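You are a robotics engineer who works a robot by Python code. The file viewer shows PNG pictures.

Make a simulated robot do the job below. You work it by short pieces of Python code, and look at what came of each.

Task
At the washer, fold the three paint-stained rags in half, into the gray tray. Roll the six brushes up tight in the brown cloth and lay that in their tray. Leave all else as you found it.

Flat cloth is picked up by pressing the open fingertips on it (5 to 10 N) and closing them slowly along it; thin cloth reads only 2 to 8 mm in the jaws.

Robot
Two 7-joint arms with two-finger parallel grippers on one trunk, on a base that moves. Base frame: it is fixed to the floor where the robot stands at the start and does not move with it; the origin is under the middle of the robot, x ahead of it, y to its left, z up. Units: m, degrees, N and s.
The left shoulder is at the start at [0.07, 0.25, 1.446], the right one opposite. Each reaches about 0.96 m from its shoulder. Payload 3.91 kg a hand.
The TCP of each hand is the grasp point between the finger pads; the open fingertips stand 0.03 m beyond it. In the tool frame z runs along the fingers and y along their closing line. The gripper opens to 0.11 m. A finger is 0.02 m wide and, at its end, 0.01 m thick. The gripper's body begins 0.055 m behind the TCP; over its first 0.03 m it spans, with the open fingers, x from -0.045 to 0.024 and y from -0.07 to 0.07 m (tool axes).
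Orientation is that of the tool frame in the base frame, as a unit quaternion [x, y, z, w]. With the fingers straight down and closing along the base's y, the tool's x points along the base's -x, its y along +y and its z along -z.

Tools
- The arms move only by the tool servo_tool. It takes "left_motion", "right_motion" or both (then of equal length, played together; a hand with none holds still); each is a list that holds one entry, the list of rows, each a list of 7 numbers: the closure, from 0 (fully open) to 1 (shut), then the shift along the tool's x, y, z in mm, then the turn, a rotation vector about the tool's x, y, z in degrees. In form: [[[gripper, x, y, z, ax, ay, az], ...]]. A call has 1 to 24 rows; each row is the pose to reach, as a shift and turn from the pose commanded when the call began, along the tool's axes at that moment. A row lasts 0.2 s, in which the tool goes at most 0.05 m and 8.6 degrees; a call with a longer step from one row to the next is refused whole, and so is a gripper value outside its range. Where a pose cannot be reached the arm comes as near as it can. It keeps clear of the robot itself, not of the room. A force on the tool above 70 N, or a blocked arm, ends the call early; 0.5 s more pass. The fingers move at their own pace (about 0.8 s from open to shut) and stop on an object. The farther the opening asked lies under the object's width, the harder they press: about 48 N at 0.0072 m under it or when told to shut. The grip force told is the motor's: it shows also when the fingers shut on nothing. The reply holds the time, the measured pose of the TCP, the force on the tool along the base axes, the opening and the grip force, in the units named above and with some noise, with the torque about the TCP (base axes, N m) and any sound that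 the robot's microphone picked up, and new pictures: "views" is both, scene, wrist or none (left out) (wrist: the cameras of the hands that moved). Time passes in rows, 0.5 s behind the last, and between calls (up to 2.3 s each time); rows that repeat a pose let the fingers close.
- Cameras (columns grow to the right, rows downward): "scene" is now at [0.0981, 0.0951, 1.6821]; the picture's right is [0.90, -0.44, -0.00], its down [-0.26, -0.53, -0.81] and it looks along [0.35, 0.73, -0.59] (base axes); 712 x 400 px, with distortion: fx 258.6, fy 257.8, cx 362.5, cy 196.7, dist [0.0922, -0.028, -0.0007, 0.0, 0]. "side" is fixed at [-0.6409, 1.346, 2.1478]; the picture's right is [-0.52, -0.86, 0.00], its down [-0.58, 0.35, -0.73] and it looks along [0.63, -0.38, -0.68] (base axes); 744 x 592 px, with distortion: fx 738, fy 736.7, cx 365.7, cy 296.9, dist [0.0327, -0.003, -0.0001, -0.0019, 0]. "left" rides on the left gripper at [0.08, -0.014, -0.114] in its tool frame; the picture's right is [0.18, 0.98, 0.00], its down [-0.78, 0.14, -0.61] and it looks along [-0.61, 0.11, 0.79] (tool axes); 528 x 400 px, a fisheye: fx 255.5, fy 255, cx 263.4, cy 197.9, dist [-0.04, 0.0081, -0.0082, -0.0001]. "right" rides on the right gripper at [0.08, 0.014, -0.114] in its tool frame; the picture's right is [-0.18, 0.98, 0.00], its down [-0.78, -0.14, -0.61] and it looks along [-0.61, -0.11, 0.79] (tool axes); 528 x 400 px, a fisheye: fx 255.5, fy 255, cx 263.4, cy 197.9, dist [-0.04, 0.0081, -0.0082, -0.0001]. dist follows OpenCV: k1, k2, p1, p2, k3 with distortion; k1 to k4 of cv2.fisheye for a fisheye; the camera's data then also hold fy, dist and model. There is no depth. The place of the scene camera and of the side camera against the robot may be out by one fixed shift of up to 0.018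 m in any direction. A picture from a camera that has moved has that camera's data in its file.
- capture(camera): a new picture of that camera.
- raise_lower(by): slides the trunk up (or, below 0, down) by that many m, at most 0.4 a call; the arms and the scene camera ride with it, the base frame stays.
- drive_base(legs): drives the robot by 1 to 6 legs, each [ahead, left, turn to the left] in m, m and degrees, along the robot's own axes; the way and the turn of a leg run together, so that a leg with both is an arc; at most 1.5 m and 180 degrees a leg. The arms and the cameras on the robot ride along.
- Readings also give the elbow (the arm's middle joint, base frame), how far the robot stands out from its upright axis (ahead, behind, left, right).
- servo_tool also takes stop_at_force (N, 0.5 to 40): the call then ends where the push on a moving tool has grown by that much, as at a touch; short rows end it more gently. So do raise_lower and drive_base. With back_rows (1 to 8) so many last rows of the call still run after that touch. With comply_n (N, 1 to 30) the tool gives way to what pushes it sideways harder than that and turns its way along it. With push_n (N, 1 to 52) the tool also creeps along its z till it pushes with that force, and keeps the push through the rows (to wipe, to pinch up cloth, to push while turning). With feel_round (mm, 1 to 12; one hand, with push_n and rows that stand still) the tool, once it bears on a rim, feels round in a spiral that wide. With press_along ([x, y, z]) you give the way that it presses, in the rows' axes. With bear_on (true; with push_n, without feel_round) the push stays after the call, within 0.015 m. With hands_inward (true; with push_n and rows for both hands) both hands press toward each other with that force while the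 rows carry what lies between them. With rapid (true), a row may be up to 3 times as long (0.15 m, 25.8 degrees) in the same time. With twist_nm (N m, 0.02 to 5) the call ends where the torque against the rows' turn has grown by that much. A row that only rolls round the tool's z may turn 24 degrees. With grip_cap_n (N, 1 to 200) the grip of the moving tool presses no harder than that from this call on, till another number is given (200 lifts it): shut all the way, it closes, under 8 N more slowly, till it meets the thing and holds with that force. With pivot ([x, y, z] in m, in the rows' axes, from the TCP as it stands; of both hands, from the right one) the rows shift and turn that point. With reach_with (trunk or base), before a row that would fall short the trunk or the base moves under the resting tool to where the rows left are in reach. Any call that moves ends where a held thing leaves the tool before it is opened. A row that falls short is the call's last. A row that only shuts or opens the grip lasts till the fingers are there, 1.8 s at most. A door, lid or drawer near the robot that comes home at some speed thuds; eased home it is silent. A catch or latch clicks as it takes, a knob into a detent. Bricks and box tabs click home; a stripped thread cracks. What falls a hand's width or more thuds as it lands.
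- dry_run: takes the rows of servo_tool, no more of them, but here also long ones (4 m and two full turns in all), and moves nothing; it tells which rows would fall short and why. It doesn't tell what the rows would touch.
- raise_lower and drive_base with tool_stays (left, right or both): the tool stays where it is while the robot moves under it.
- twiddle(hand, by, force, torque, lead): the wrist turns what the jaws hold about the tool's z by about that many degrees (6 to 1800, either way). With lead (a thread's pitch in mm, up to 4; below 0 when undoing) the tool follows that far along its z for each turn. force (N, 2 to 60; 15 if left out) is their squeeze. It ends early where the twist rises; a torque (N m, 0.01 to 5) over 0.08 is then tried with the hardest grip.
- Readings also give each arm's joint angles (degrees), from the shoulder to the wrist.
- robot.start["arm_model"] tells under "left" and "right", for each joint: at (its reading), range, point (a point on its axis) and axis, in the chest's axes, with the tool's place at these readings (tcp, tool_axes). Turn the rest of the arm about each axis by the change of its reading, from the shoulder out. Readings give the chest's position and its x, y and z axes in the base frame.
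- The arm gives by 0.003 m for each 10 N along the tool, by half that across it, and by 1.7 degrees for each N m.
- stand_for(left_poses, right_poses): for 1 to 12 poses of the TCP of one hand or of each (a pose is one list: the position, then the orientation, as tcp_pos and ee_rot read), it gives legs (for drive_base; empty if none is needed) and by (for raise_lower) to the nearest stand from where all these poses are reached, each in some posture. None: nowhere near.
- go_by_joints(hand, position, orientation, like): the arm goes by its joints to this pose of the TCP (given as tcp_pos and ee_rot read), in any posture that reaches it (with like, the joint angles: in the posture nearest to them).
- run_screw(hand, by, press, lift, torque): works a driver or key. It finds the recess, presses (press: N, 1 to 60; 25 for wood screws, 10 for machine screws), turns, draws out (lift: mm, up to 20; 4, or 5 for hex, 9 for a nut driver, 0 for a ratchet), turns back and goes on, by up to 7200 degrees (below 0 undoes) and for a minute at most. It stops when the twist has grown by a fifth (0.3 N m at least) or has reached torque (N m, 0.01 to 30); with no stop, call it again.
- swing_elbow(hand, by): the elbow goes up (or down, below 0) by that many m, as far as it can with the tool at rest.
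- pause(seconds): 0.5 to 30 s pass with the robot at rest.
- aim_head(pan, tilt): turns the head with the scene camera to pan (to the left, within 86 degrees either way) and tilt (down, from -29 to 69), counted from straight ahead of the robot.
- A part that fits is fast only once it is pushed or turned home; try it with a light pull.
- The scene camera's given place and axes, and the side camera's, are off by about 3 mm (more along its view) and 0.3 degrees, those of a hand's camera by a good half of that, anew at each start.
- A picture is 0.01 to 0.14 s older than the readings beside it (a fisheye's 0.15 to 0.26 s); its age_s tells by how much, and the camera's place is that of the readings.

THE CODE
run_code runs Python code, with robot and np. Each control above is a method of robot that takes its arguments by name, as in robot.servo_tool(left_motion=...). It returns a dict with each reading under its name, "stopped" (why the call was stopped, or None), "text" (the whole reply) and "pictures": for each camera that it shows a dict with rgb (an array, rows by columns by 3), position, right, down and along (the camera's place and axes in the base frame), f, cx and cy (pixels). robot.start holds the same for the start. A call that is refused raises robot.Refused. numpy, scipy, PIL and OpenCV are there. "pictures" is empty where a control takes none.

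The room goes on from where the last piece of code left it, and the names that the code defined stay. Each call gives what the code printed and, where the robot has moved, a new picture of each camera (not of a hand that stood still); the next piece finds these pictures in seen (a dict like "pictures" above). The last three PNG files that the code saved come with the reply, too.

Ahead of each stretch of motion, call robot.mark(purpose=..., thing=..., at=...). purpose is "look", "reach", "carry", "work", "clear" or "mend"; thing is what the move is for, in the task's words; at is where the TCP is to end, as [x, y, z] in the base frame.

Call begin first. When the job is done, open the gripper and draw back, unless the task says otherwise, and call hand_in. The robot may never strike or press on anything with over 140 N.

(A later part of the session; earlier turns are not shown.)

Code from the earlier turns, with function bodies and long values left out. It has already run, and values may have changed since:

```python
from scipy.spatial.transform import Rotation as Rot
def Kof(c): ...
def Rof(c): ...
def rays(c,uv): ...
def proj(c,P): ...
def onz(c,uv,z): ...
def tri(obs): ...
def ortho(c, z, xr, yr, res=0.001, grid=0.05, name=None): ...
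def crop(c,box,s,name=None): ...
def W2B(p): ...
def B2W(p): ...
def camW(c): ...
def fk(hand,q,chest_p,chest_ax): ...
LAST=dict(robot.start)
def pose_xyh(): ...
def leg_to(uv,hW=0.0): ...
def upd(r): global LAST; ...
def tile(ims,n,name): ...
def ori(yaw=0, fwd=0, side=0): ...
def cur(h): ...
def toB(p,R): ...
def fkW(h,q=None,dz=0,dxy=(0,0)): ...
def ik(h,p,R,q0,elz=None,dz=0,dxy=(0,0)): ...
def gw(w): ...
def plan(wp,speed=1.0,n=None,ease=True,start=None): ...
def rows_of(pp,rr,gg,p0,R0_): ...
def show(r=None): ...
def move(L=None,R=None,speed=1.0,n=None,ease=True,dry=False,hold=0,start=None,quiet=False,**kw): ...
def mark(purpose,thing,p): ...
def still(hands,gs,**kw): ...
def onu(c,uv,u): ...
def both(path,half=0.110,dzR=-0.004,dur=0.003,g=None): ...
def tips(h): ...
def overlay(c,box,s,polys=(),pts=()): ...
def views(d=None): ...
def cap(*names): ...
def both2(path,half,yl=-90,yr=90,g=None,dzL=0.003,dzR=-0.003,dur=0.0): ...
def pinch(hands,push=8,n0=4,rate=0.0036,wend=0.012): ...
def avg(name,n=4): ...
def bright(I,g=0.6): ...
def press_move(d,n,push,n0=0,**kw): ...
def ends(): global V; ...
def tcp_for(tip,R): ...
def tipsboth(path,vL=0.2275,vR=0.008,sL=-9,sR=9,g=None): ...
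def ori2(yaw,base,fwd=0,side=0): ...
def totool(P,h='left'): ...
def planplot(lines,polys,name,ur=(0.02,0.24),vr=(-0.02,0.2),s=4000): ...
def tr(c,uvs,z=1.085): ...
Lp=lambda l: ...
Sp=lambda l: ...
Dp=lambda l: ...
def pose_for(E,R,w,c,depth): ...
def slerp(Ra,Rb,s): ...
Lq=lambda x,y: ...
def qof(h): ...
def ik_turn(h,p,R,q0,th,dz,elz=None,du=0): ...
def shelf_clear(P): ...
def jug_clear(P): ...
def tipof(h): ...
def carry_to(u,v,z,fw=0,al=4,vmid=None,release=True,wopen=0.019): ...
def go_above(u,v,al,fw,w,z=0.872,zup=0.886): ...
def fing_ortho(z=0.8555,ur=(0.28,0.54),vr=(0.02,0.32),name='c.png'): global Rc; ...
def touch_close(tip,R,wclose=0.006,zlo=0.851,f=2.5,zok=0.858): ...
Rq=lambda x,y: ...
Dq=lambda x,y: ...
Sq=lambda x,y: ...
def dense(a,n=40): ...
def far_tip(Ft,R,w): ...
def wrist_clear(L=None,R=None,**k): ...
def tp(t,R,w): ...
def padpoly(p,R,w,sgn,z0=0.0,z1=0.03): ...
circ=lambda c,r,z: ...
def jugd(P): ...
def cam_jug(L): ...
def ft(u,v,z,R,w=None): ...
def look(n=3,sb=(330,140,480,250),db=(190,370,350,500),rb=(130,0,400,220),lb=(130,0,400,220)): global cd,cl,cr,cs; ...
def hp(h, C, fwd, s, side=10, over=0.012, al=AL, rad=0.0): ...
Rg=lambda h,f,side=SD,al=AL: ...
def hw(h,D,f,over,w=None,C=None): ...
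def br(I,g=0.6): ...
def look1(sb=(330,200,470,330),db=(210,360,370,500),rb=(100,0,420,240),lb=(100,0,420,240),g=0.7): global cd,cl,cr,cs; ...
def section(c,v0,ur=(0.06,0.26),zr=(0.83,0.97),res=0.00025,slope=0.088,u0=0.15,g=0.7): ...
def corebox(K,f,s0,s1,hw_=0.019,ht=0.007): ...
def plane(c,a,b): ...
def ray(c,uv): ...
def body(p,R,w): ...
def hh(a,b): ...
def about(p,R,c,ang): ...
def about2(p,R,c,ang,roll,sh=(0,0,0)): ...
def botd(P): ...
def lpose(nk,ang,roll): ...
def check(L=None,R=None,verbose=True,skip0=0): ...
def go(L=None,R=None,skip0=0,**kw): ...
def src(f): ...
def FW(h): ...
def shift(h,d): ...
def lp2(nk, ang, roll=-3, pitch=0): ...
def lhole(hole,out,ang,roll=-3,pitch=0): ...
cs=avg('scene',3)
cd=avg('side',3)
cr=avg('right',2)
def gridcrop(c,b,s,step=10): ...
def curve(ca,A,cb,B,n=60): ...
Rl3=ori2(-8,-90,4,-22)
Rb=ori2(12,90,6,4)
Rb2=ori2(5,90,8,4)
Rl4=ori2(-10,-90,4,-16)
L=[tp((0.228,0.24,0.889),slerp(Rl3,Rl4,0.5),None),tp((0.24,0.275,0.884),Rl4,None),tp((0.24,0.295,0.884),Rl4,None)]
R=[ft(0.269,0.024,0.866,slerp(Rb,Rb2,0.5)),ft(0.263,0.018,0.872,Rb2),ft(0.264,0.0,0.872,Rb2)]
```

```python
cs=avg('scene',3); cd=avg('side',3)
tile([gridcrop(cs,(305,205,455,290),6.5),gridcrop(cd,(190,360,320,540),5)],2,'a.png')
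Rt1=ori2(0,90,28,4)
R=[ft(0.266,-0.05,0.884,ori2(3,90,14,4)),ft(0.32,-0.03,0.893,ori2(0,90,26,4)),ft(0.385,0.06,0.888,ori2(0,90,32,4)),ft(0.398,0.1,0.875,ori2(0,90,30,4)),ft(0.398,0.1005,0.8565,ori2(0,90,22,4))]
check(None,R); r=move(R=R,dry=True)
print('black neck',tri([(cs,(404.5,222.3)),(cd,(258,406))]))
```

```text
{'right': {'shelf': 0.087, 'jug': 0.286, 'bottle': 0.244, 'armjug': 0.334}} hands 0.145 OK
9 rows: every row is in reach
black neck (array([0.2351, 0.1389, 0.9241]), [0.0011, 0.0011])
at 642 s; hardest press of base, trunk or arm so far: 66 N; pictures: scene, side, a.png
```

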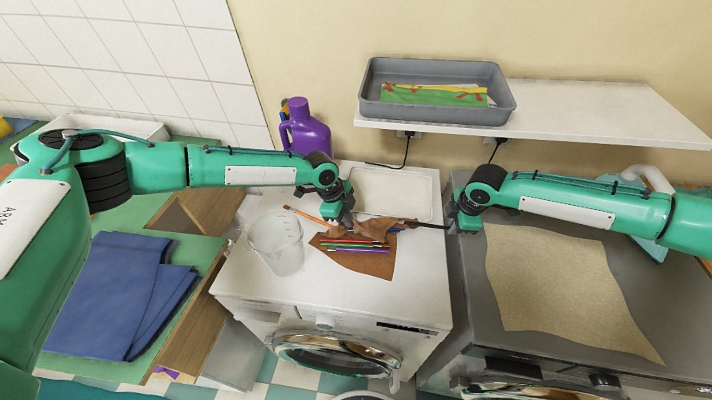

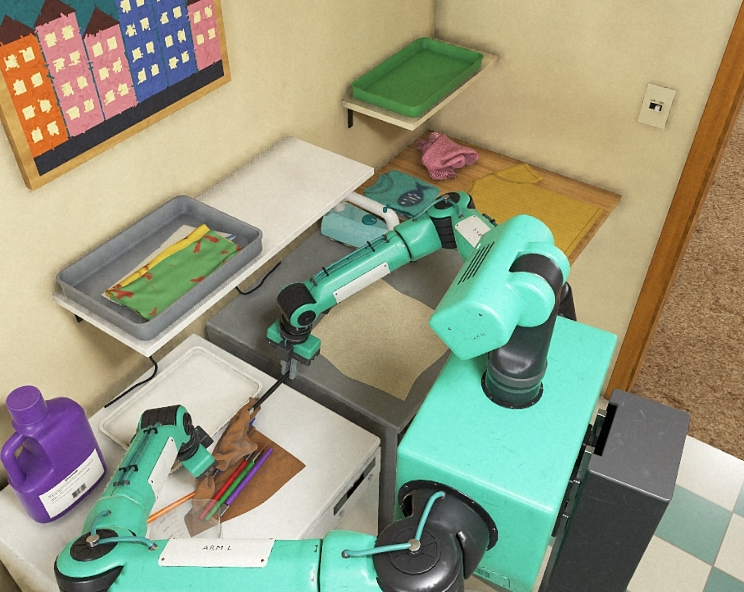

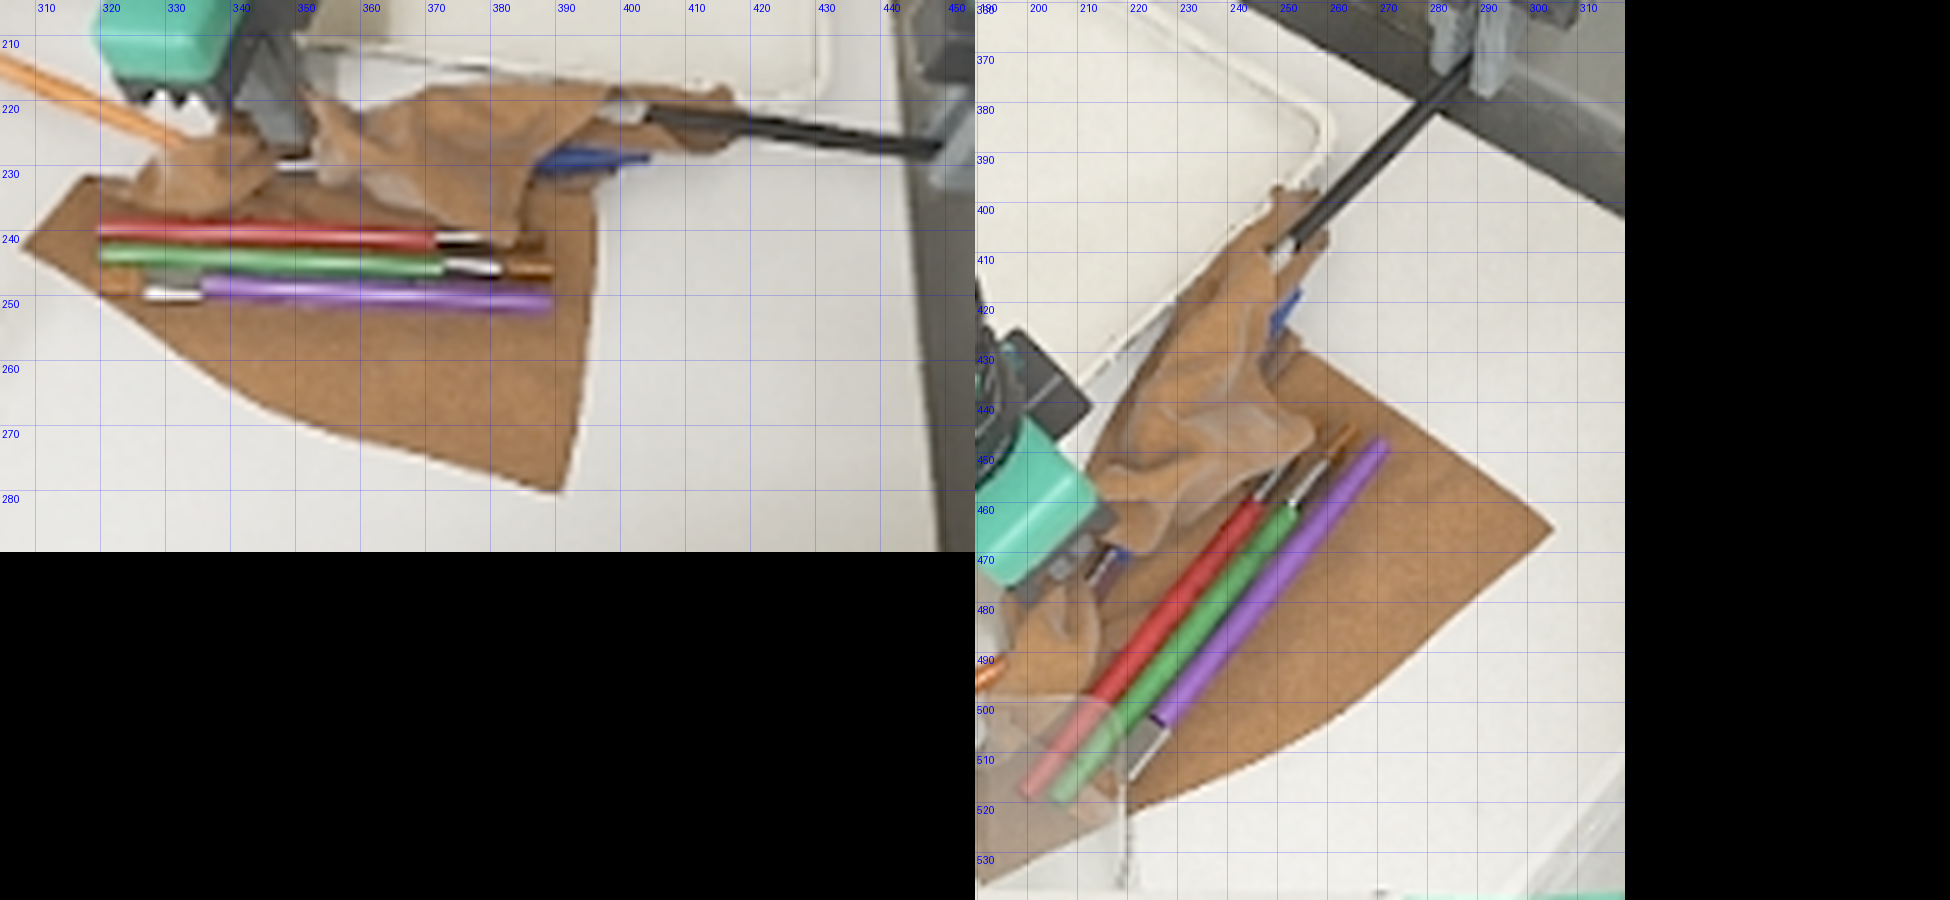

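```python
R=[ft(0.268,-0.03,0.877,ori2(5,90,10,1)),ft(0.274,-0.062,0.884,ori2(4,90,14,-3))]
mark('mend','black brush caught in the brown cloth',R[-1][0])
r=go(R=R,n=8,ease=False,stop_at_force=26)
look1((310,195,490,290),(180,330,350,520),(150,20,400,220),(130,60,420,260))
```

```text
{'right': {'shelf': 0.116, 'jug': 0.364, 'bottle': 0.385, 'armjug': 0.427}} hands 0.25 OK
L [0.2391 0.3034 0.9133] z [ 0.03 -0.29 -0.96] y [ 0.98 -0.17  0.08] F [ 0.5 -0.2 -0.4] w 0.0023 gf 48.1 q [  83   25 -109   86   95  -54  -50] el [0.02 0.63 1.24]
R [ 0.266  -0.0612  0.9131] z [ 0.25 -0.04 -0.97] y [-0.97 -0.06 -0.25] F [-0.5 -0.4 -0.3] w 0.0107 gf 48.1 q [ 72  55 -96 104  60 -68 -28] el [ 0.02 -0.35  1.21]
t 645.3 chest z 1.2906 stopped None ["right joints allow a turn about the tool's z of: [210.0, -150.0]", 'hardest press of base, trunk or arm so far: 66 N', 'stops so far: 2']
at 645 s; hardest press of base, trunk or arm so far: 66 N; pictures: scene, right, side, a.png
```

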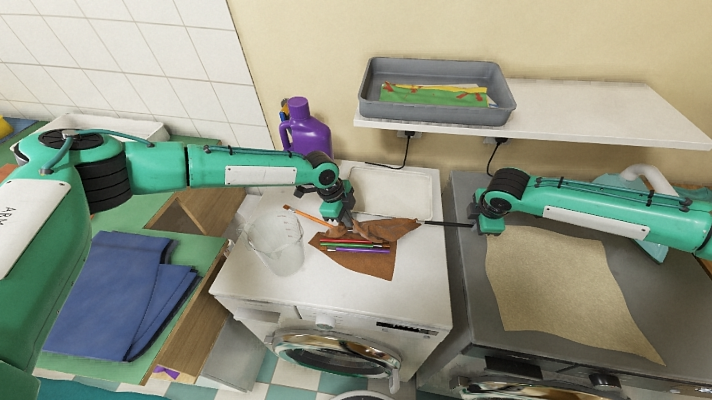

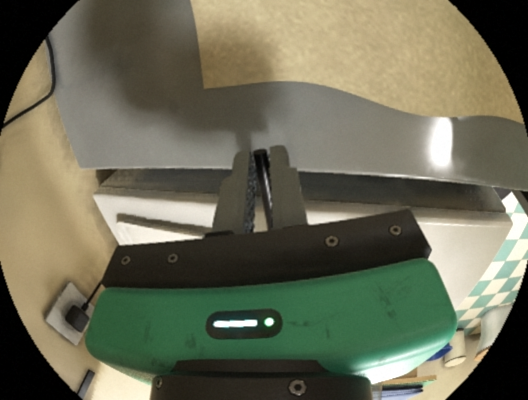

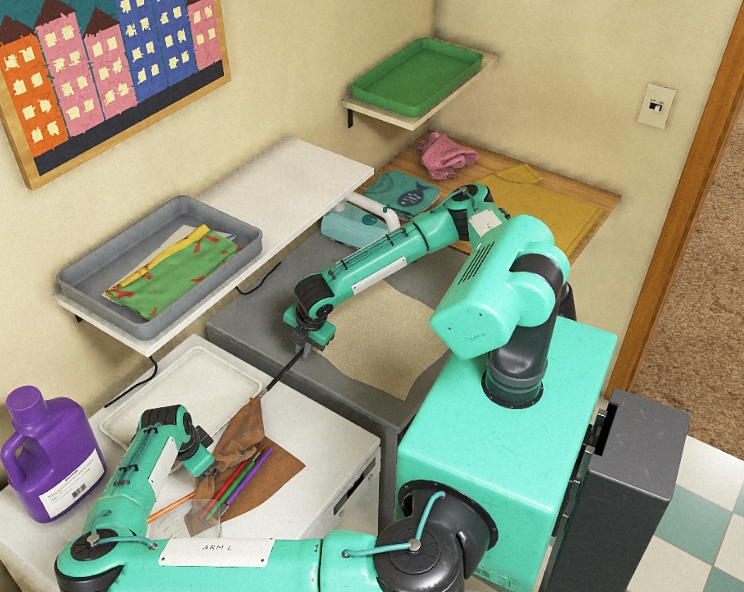

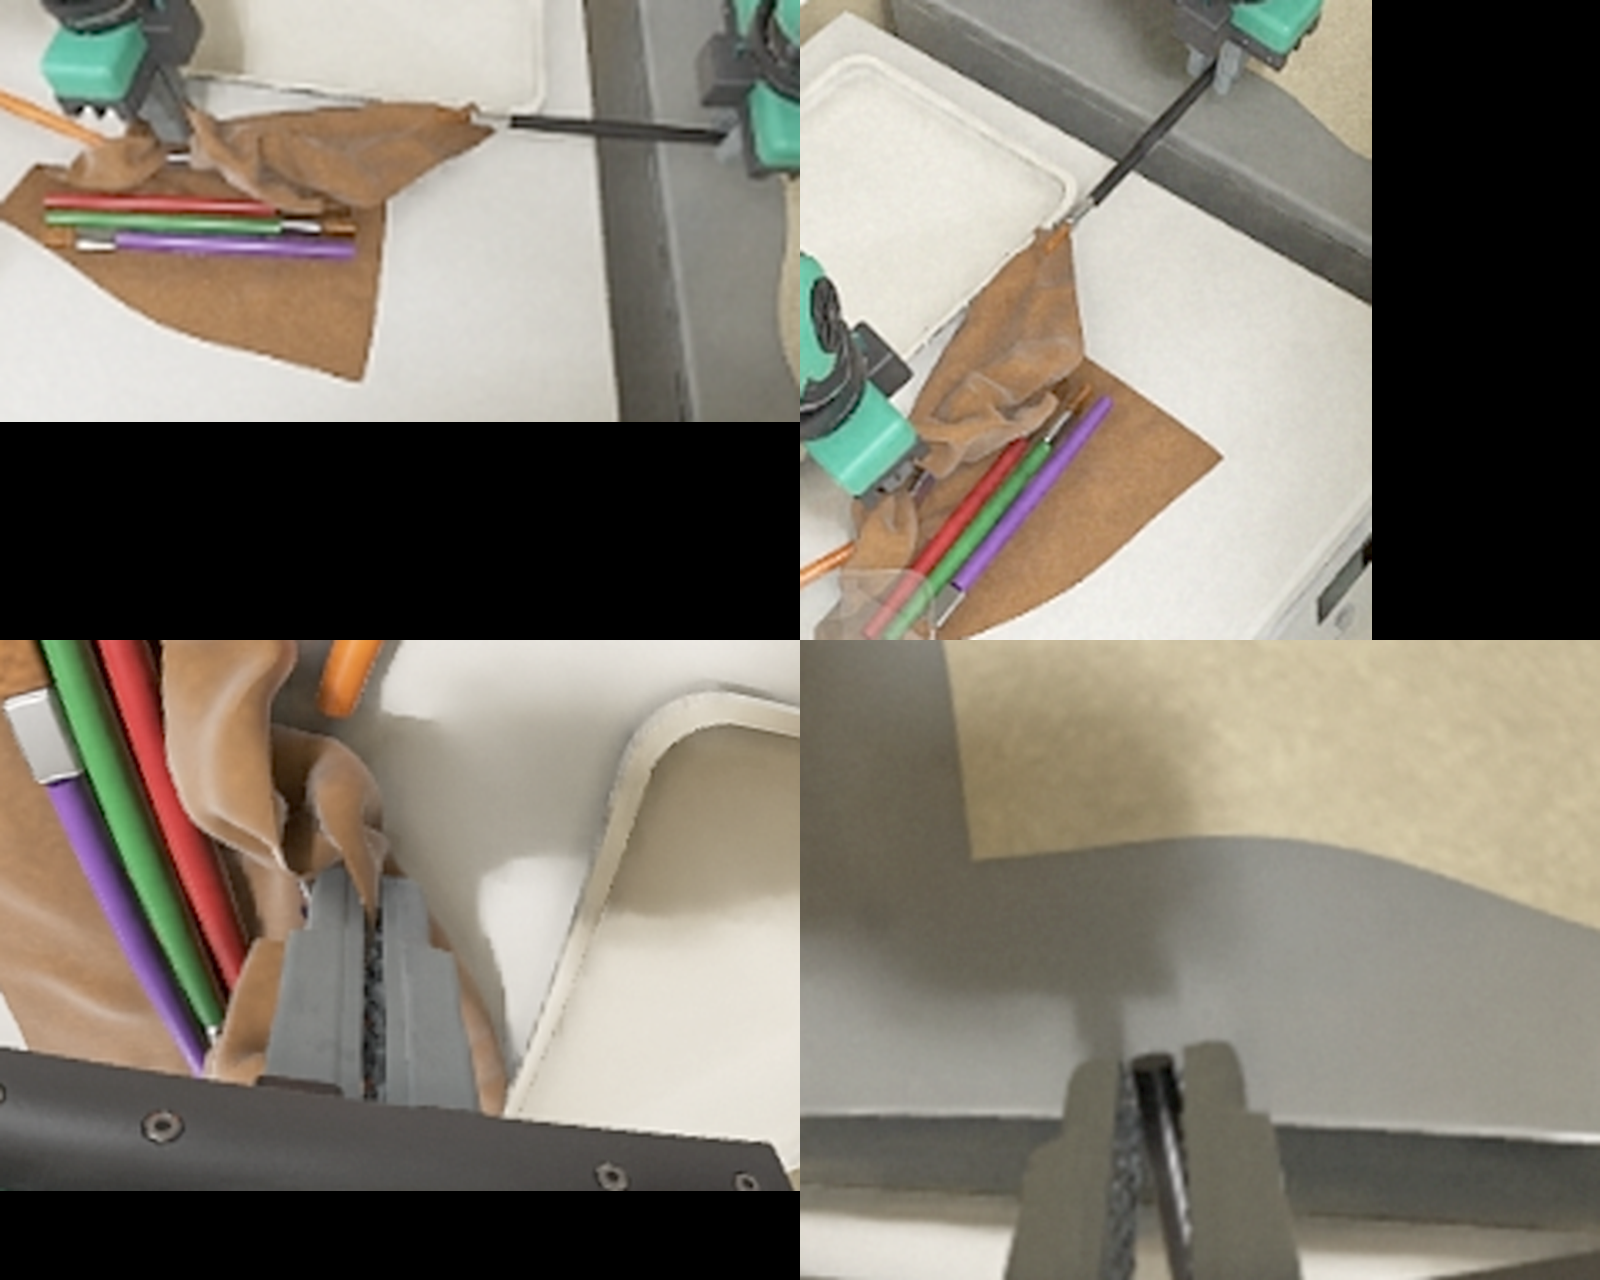

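```python
nb=tri([(cs,(424.5,222.3)),(cd,(267.3,390))]); print(nb, tipof('right'))
pR,RR=cur('right'); e=tipof('right')+RR.apply([0,0,-0.005]); db=(nb[0]-[0,0,0.003]-e); db/=np.linalg.norm(db); print(db); db_t=RR.inv().apply(db)
def aim_brush(R,target):
    d=R.apply(db_t); a=np.cross(d,target); return Rot.from_rotvec(a/np.linalg.norm(a)*np.arccos(d@np.array(target)))*R
up=np.array([0,np.cos(0.1),np.sin(0.1)]); lv=np.array([0,np.cos(0.015),np.sin(0.015)])
R=[ft(0.33,-0.03,0.892,aim_brush(ori2(0,90,26,-3),up)),ft(0.385,0.06,0.888,aim_brush(ori2(0,90,32,-3),up)),ft(0.398,0.098,0.872,aim_brush(ori2(0,90,28,-3),lv))]
Rk=aim_brush(ori2(0,90,22,-3),lv); print(Rk.as_matrix().round(2))
mark('mend','black brush, parked in the tray',ft(0.398,0.1,0.855,Rk)[0])
r=go(R=R,speed=0.9,quiet=True)
r=go(R=[ft(0.398,0.1,0.853,Rk)],n=5,ease=False,stop_at_force=4); print(tipof('right'))
look1((310,160,490,290),(150,330,350,520),(150,20,400,220),(130,60,420,260))
```

```text
(array([0.2637, 0.0791, 0.8972]), [0.0013, 0.0013]) [ 0.2735 -0.0624  0.8841]
[-0.0602  0.9975  0.0371]
[[-0.02 -0.93  0.37]
 [-1.   -0.01 -0.07]
 [ 0.07 -0.37 -0.92]]
{'right': {'shelf': 0.084, 'jug': 0.266, 'bottle': 0.234, 'armjug': 0.318}} hands 0.128 OK
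{'right': {'shelf': 0.091, 'jug': 0.27, 'bottle': 0.23, 'armjug': 0.311}} hands 0.129 OK
L [0.2386 0.3037 0.9131] z [ 0.02 -0.28 -0.96] y [ 0.98 -0.17  0.07] F [ 0.3 -0.5 -0.5] w 0.0023 gf 48.1 q [  83   25 -109   86   95  -54  -50] el [0.02 0.63 1.24]
R [0.3865 0.1025 0.8839] z [ 0.38 -0.07 -0.92] y [-0.92 -0.01 -0.38] F [-0.1 -0.1  0.7] w 0.0107 gf 48.4 q [ 72  26 -95  75  53 -67 -22] el [ 0.11 -0.18  1.17]
t 649.9 chest z 1.2892 stopped stopped in row 5 (right hand): the force on the tool changed by as much as was asked; the commanded pose now lies on the row's line, as far along as the tool got ["right joints allow a turn about the tool's z of: [250.0, -160.0]", 'hardest press of base, trunk or arm so far: 66 N', 'stops so far: 2', "stopped in row 5 (right hand): the force on the tool changed by as much as was asked; the commanded pose now lies on the row's line, as far along as the tool got"]
[0.398  0.1005 0.8563]
at 650 s; hardest press of base, trunk or arm so far: 66 N; pictures: scene, right, side, a.png
```

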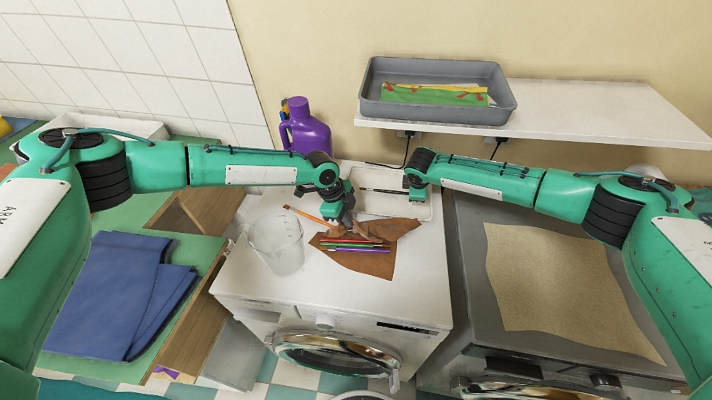

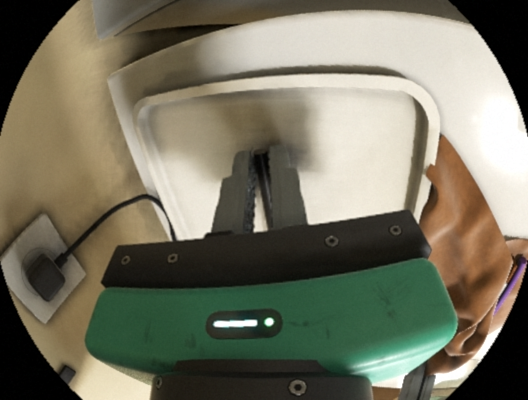

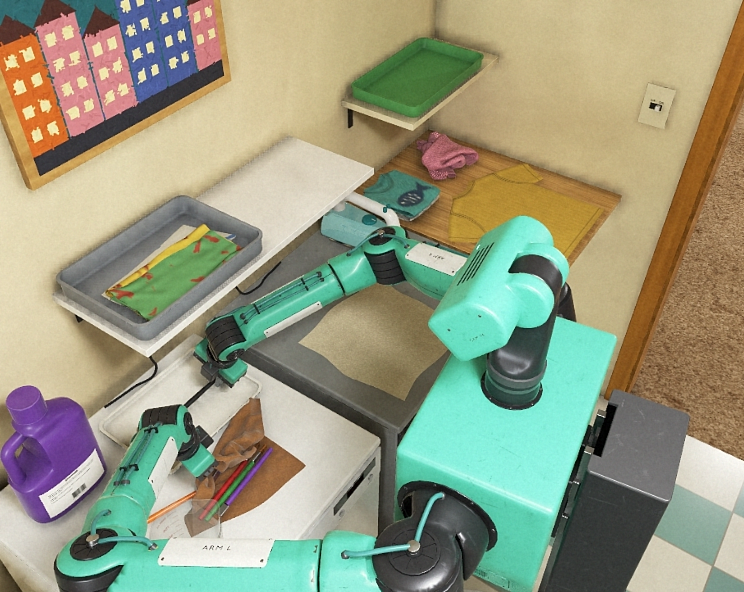

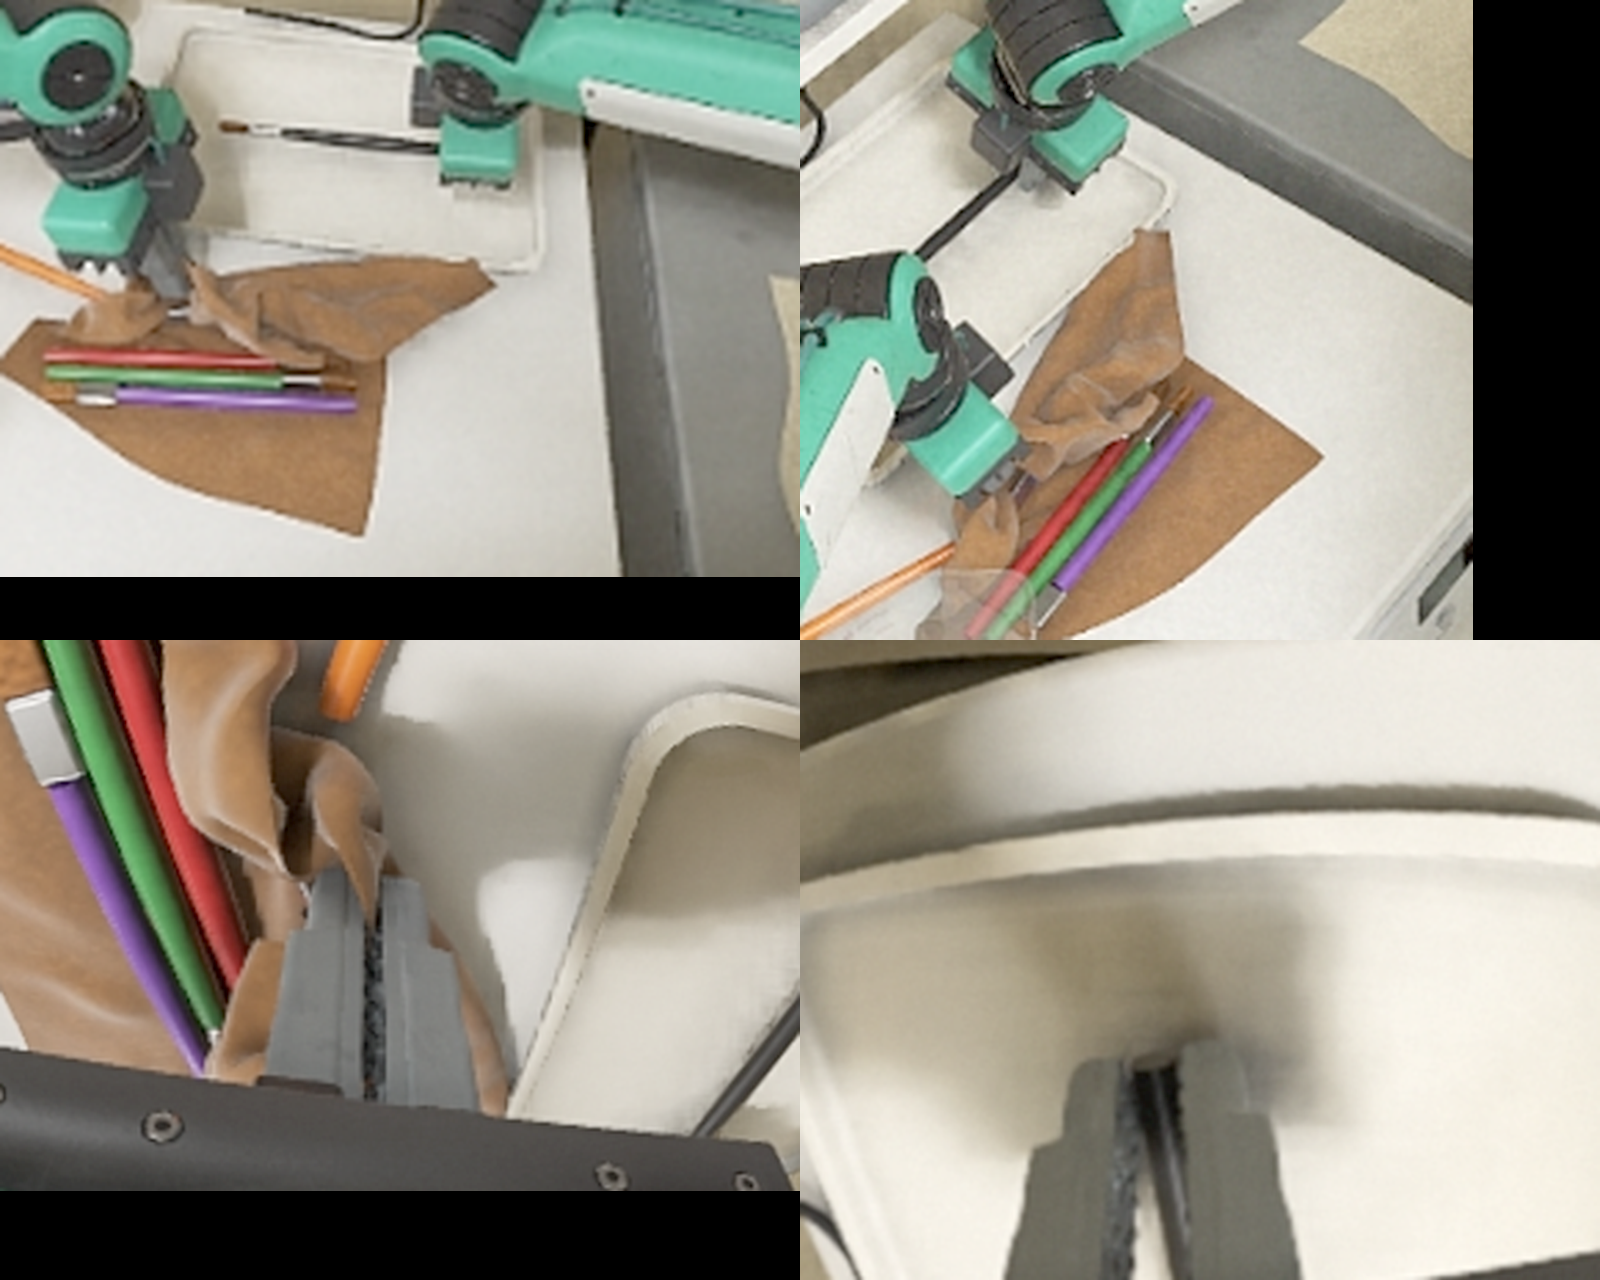

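```python
mark('clear','black brush',(0.2,0.08,0.98))
r=go(R=[ft(0.398,0.1005,0.859,Rk,0.028)],n=2,ease=False,quiet=True)
Rr5=ori2(0,90,18,10); Rl5=ori2(-6,-90,30,-14)
R=[ft(0.385,0.098,0.885,ori2(0,90,30,0),0.03),ft(0.3,0.095,0.92,ori2(0,90,28,5),0.035),ft(0.21,0.09,0.955,Rr5,0.04)]
L=[tp((0.25,0.295,0.915),slerp(Rl4,Rl5,0.3),None),tp((0.275,0.295,0.955),slerp(Rl4,Rl5,0.7),None),tp((0.295,0.295,0.985),Rl5,None)]
mark('mend','brown cloth, spread again',L[-1][0])
r=go(L=L,R=R,speed=0.7)
look1((300,170,470,290),(170,350,340,530),(130,0,420,220),(130,60,440,260))
```

```text
{'right': {'shelf': 0.082, 'jug': 0.274, 'bottle': 0.23, 'armjug': 0.315}} hands 0.128 OK
{'left': {'shelf': 0.092, 'jug': 0.023, 'bottle': 0.091, 'armjug': 0.122}, 'right': {'shelf': 0.085, 'jug': 0.252, 'bottle': 0.237, 'armjug': 0.316}} hands 0.134 OK
L [0.2817 0.3041 1.0111] z [ 0.46 -0.29 -0.84] y [ 0.86 -0.09  0.5 ] F [ 0.7  0.4 -0.9] w 0.0023 gf 48.8 q [  91   30 -108   99   66  -44  -27] el [0.   0.66 1.29]
R [0.2007 0.0848 0.9822] z [ 0.3   0.17 -0.94] y [-0.95  0.   -0.31] F [-0.  -0.3 -0.3] w 0.0397 gf 0.1 q [ 73  46 -90 118  57 -72  -8] el [ 0.06 -0.31  1.2 ]
t 653.5 chest z 1.2895 stopped None ["left joints allow a turn about the tool's z of: [170.0, -260.0]", "right joints allow a turn about the tool's z of: [250.0, -190.0]", 'hardest press of base, trunk or arm so far: 66 N', 'stops so far: 2']
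at 654 s; hardest press of base, trunk or arm so far: 66 N; pictures: scene, right, left, side, a.png
```

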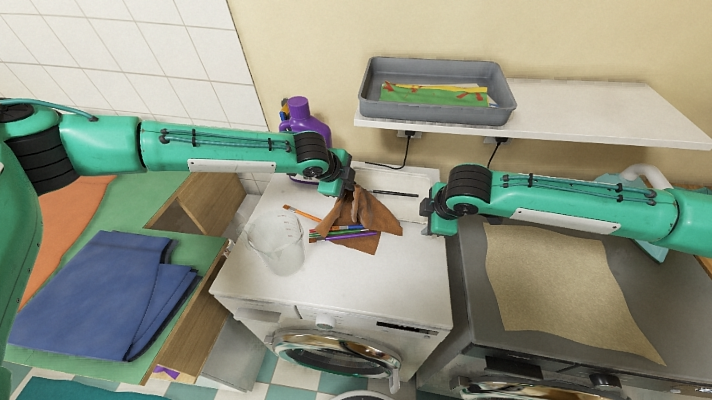

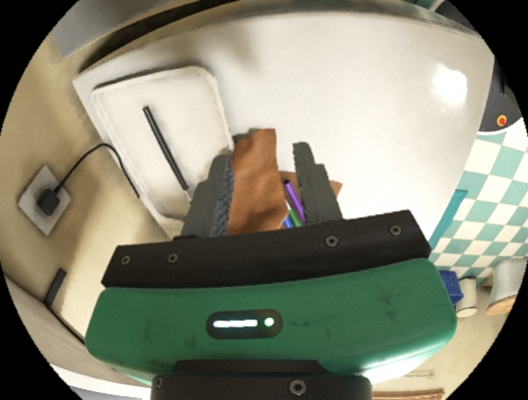

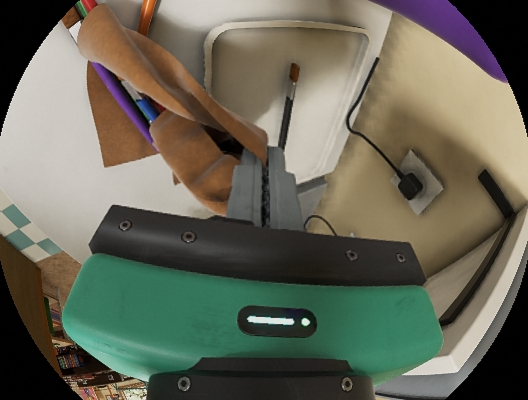

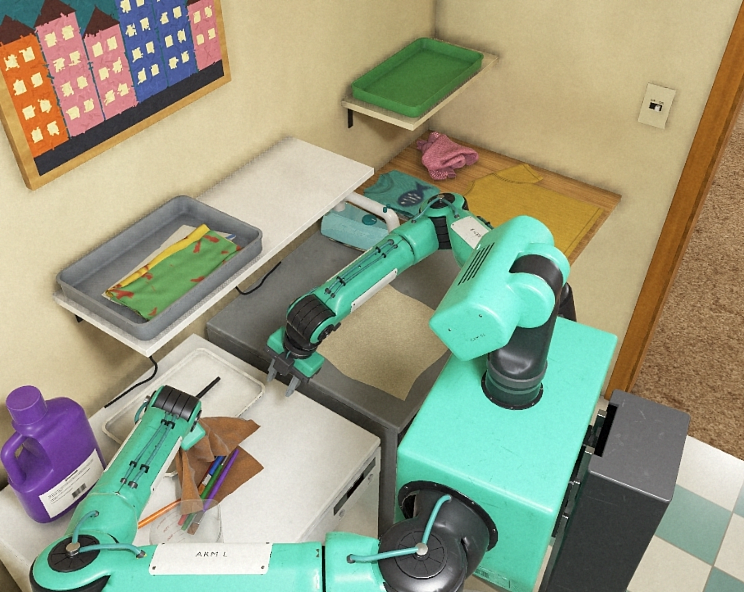

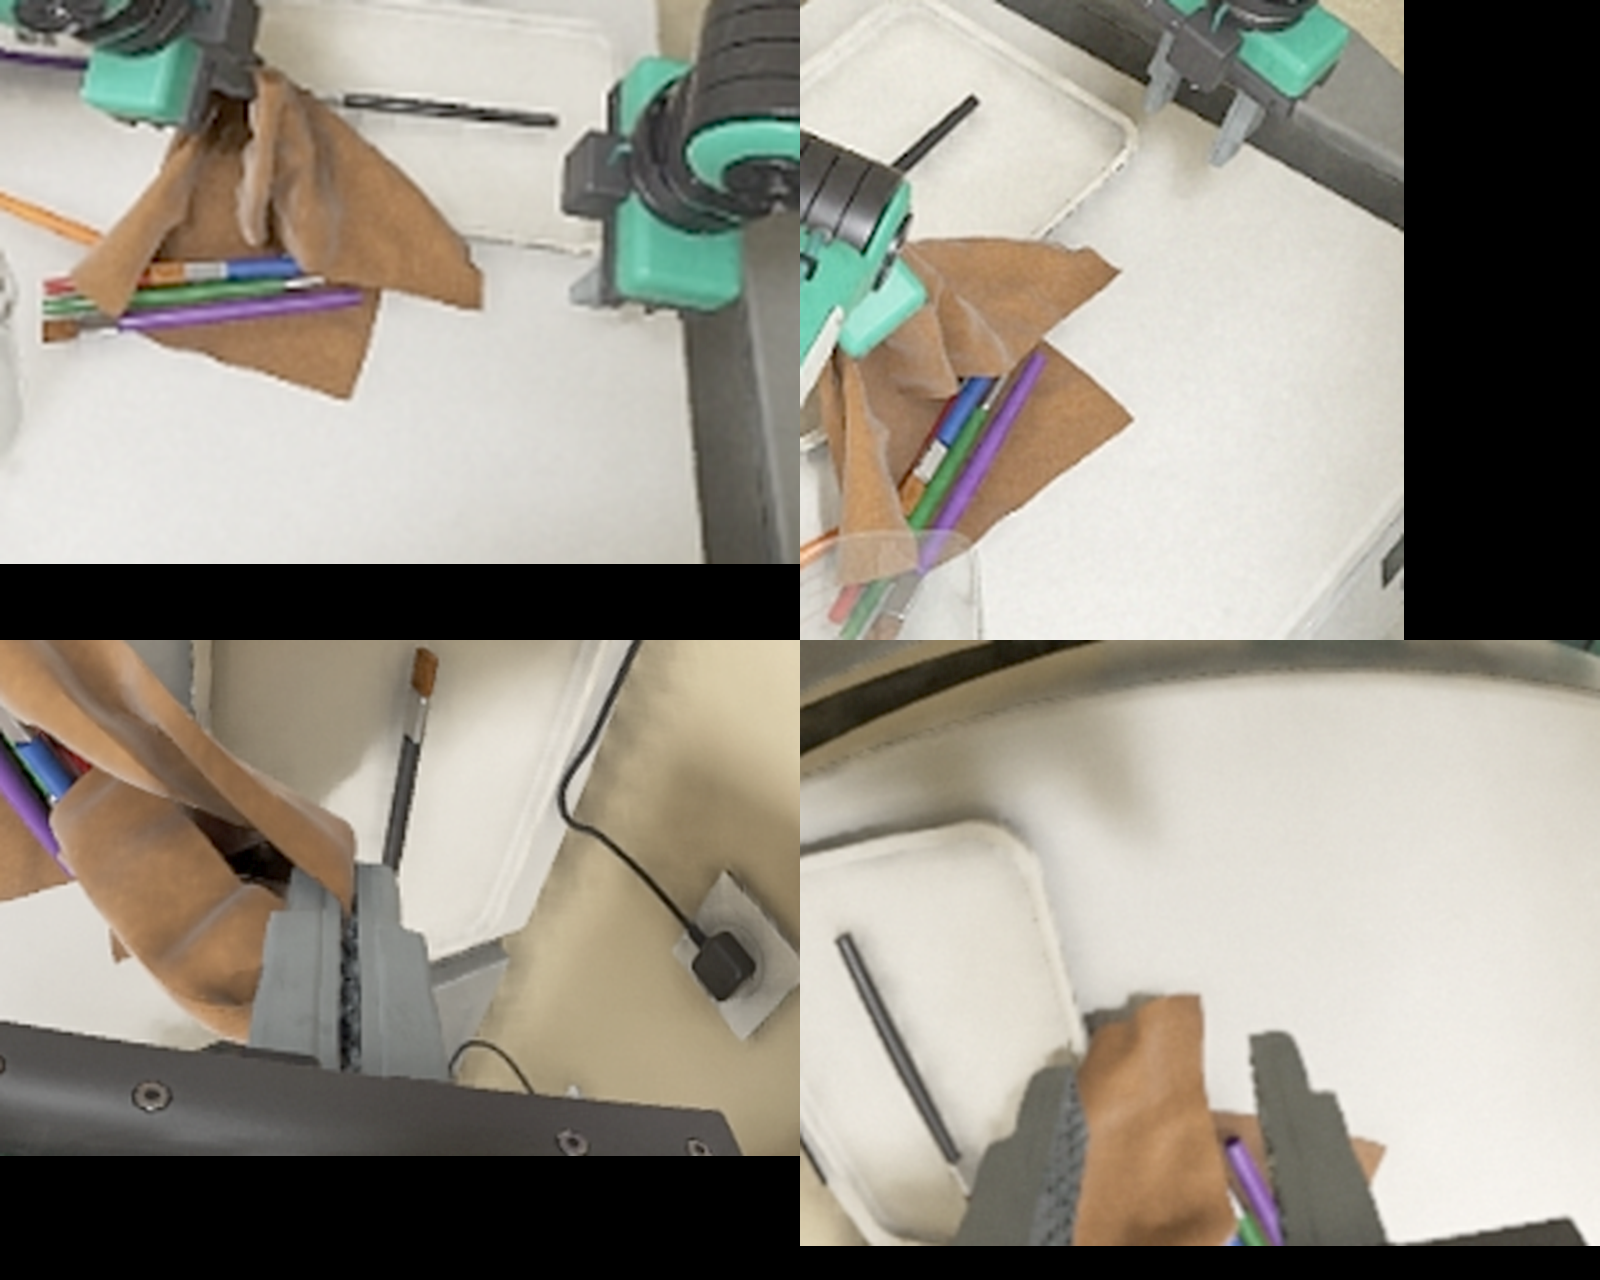

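```python
cs=avg('scene',3); cd=avg('side',3); cr=avg('right',2); cl=avg('left',2)
tile([gridcrop(cs,(300,180,410,260),8.5),gridcrop(cd,(170,405,280,535),6.5),gridcrop(cr,(200,110,350,240),6,10),gridcrop(cl,(70,0,290,230),4,20)],2,'a.png')
print(tri([(cs,(402,235.3)),(cd,(259,426)),(cr,(275,128.5))]))
print(tri([(cs,(400,226.5)),(cd,(250,420)),(cr,(249,129.5))]))
```

```text
(array([0.2401, 0.1377, 0.8486]), [0.0006, 0.0036, 0.0039])
(array([0.2691, 0.1404, 0.8496]), [0.0054, 0.0035, 0.0037])
at 654 s; hardest press of base, trunk or arm so far: 66 N; pictures: a.png
```

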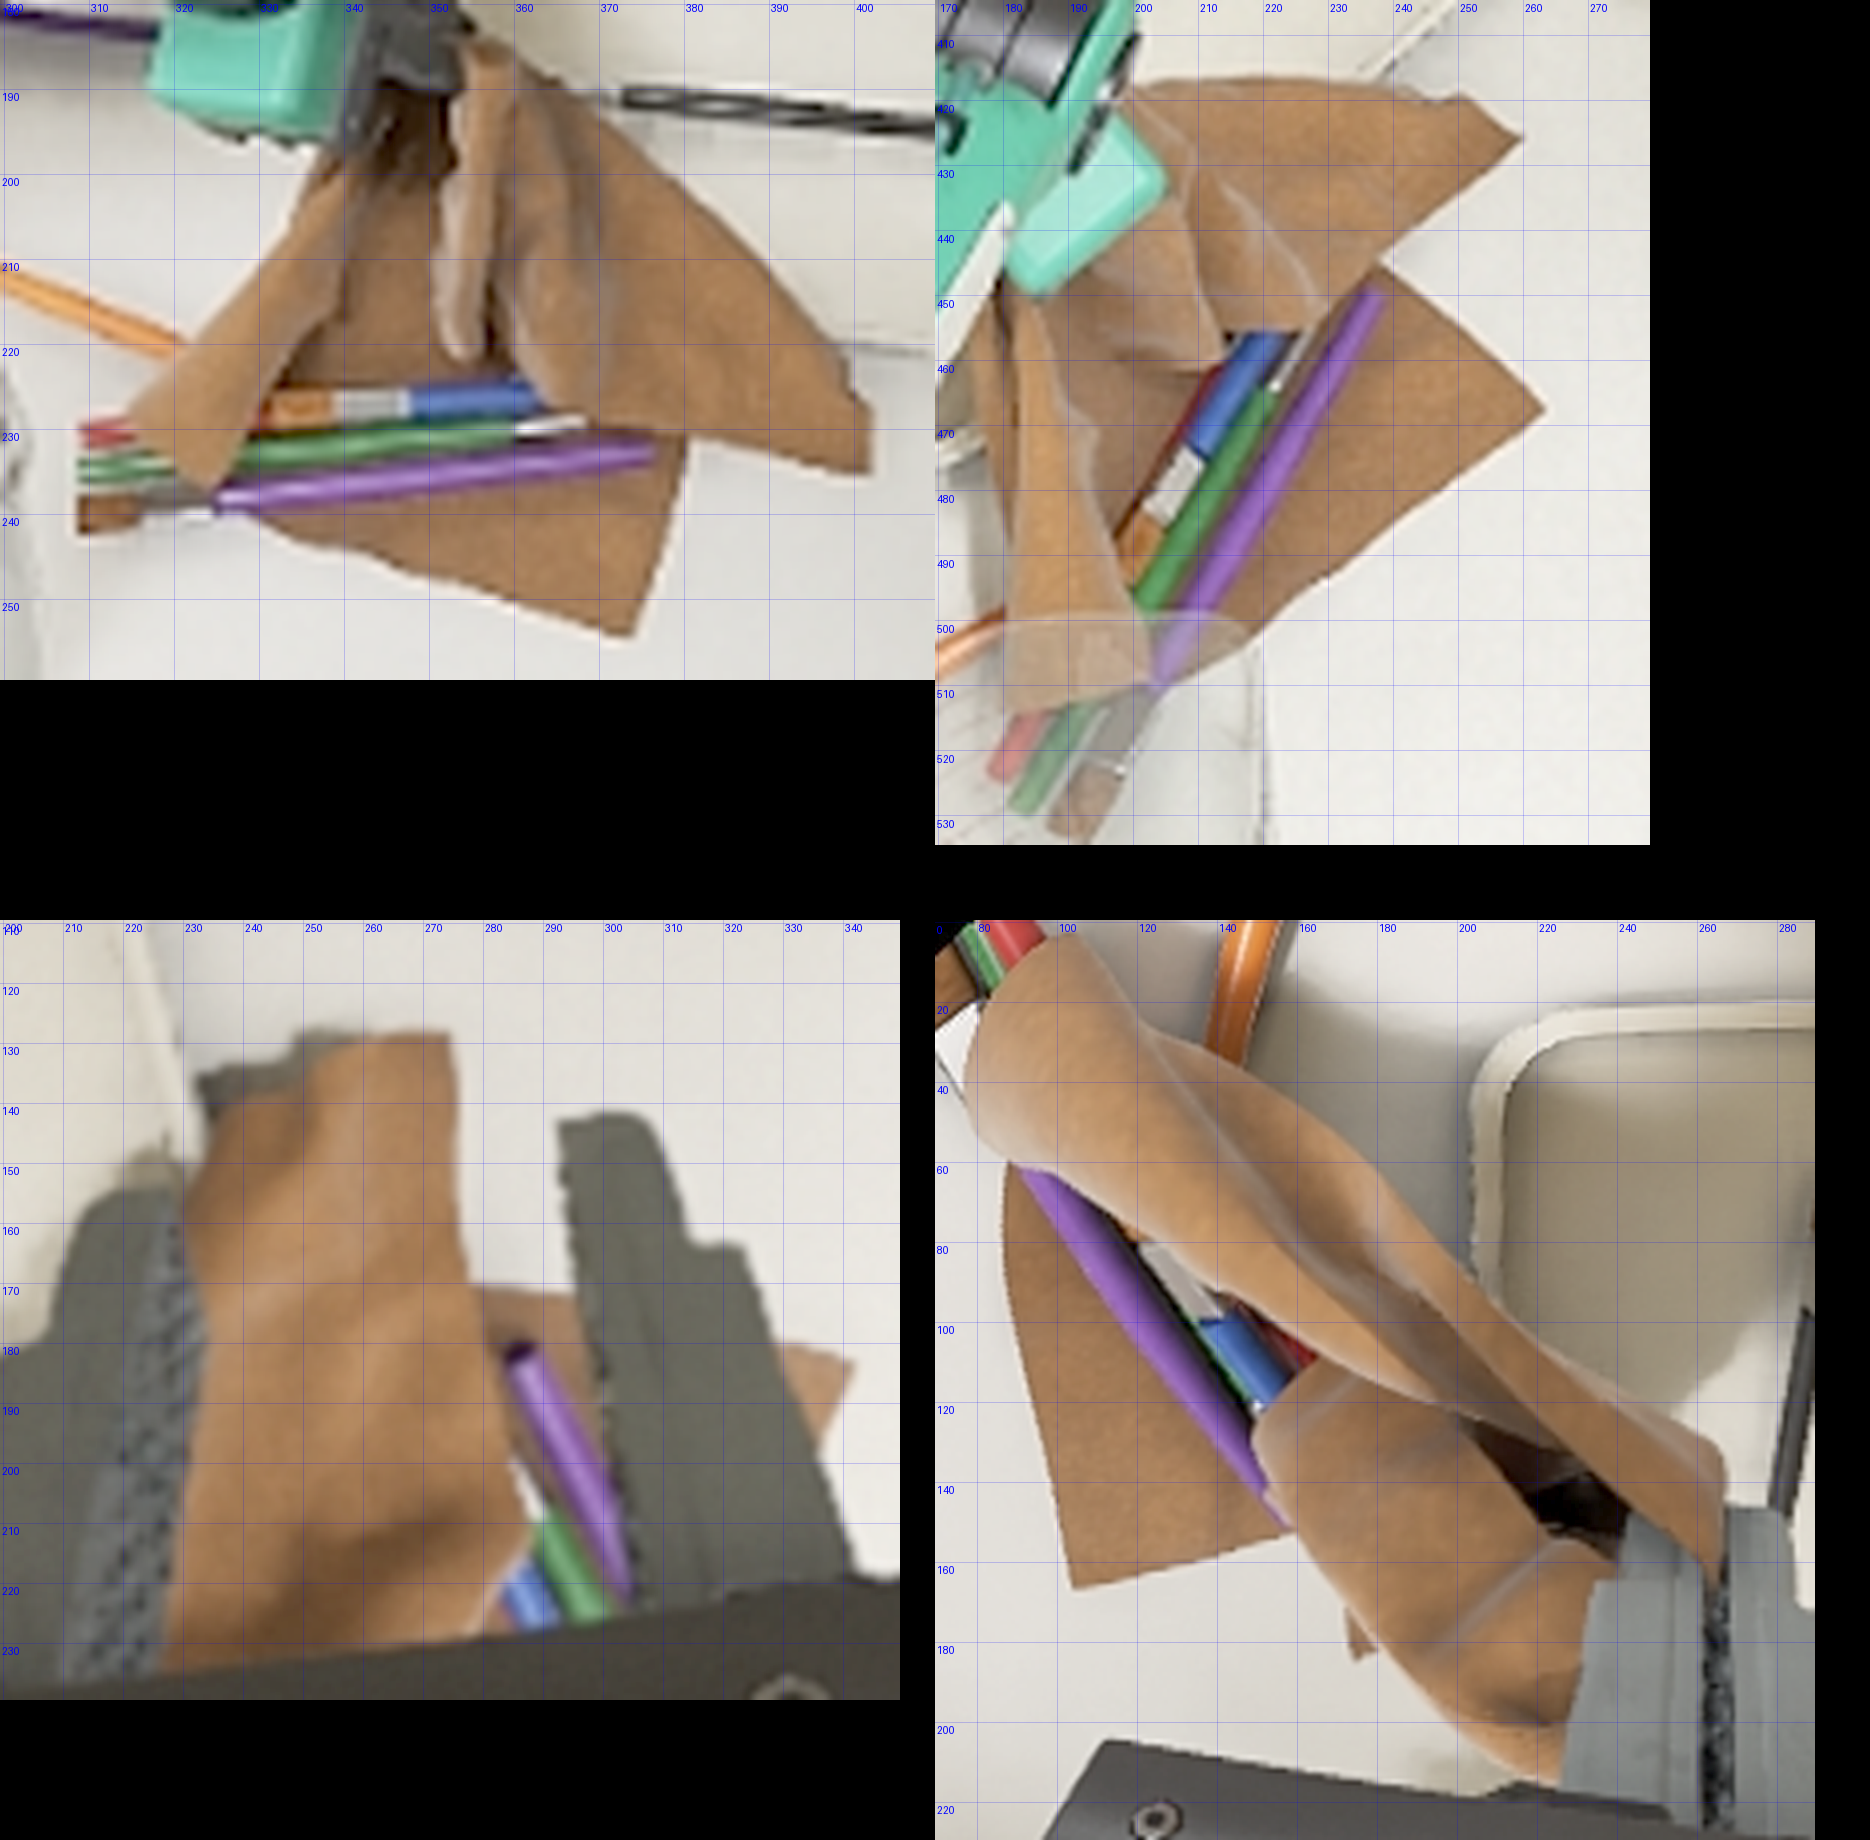

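```python
Rr6=ori2(4,90,2,12)
R=[ft(0.25,0.14,0.895,slerp(Rr5,Rr6,0.85),0.046),ft(0.2545,0.151,0.862,Rr6,0.046)]
mark('mend','far right corner of the brown cloth',ft(0.2545,0.153,0.85,Rr6)[0])
r=go(R=R,speed=0.9,quiet=True)
r=go(R=[ft(0.2545,0.153,0.8495,Rr6,0.046)],n=3,ease=False,stop_at_force=4,quiet=True); print(tipof('right'),FW('right'))
r=still(['right'],[gw(0.036),gw(0.026),gw(0.016),1.0])
if LAST['right_grip_force']<8: upd(robot.pause(seconds=0.5)); show()
look1((300,170,470,290),(170,350,340,530),(60,0,420,260),(130,60,440,260))
```

```text
{'right': {'shelf': 0.102, 'jug': 0.214, 'bottle': 0.234, 'armjug': 0.306}} hands 0.11 OK
{'right': {'shelf': 0.111, 'jug': 0.213, 'bottle': 0.232, 'armjug': 0.298}} hands 0.111 OK
[0.2545 0.1534 0.8498] [-0.5693 -0.2931  0.3   ]
L [0.2814 0.3043 1.0106] z [ 0.46 -0.29 -0.84] y [ 0.86 -0.09  0.5 ] F [ 0.9  0.7 -0.9] w 0.0023 gf 47.5 q [  91   31 -108   99   66  -44  -27] el [0.   0.66 1.29]
R [0.254  0.1472 0.8791] z [ 0.02  0.22 -0.98] y [-1.   -0.07 -0.04] F [-0.2 -0.4 -0.2] w 0.0116 gf 48.0 q [ 67  32 -91  90  74 -65 -27] el [ 0.09 -0.22  1.16]
t 658.0 chest z 1.289 stopped None ["right joints allow a turn about the tool's z of: [240.0, -140.0]", 'hardest press of base, trunk or arm so far: 66 N', 'stops so far: 2']
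at 659 s; hardest press of base, trunk or arm so far: 66 N; pictures: scene, right, side, a.png
```

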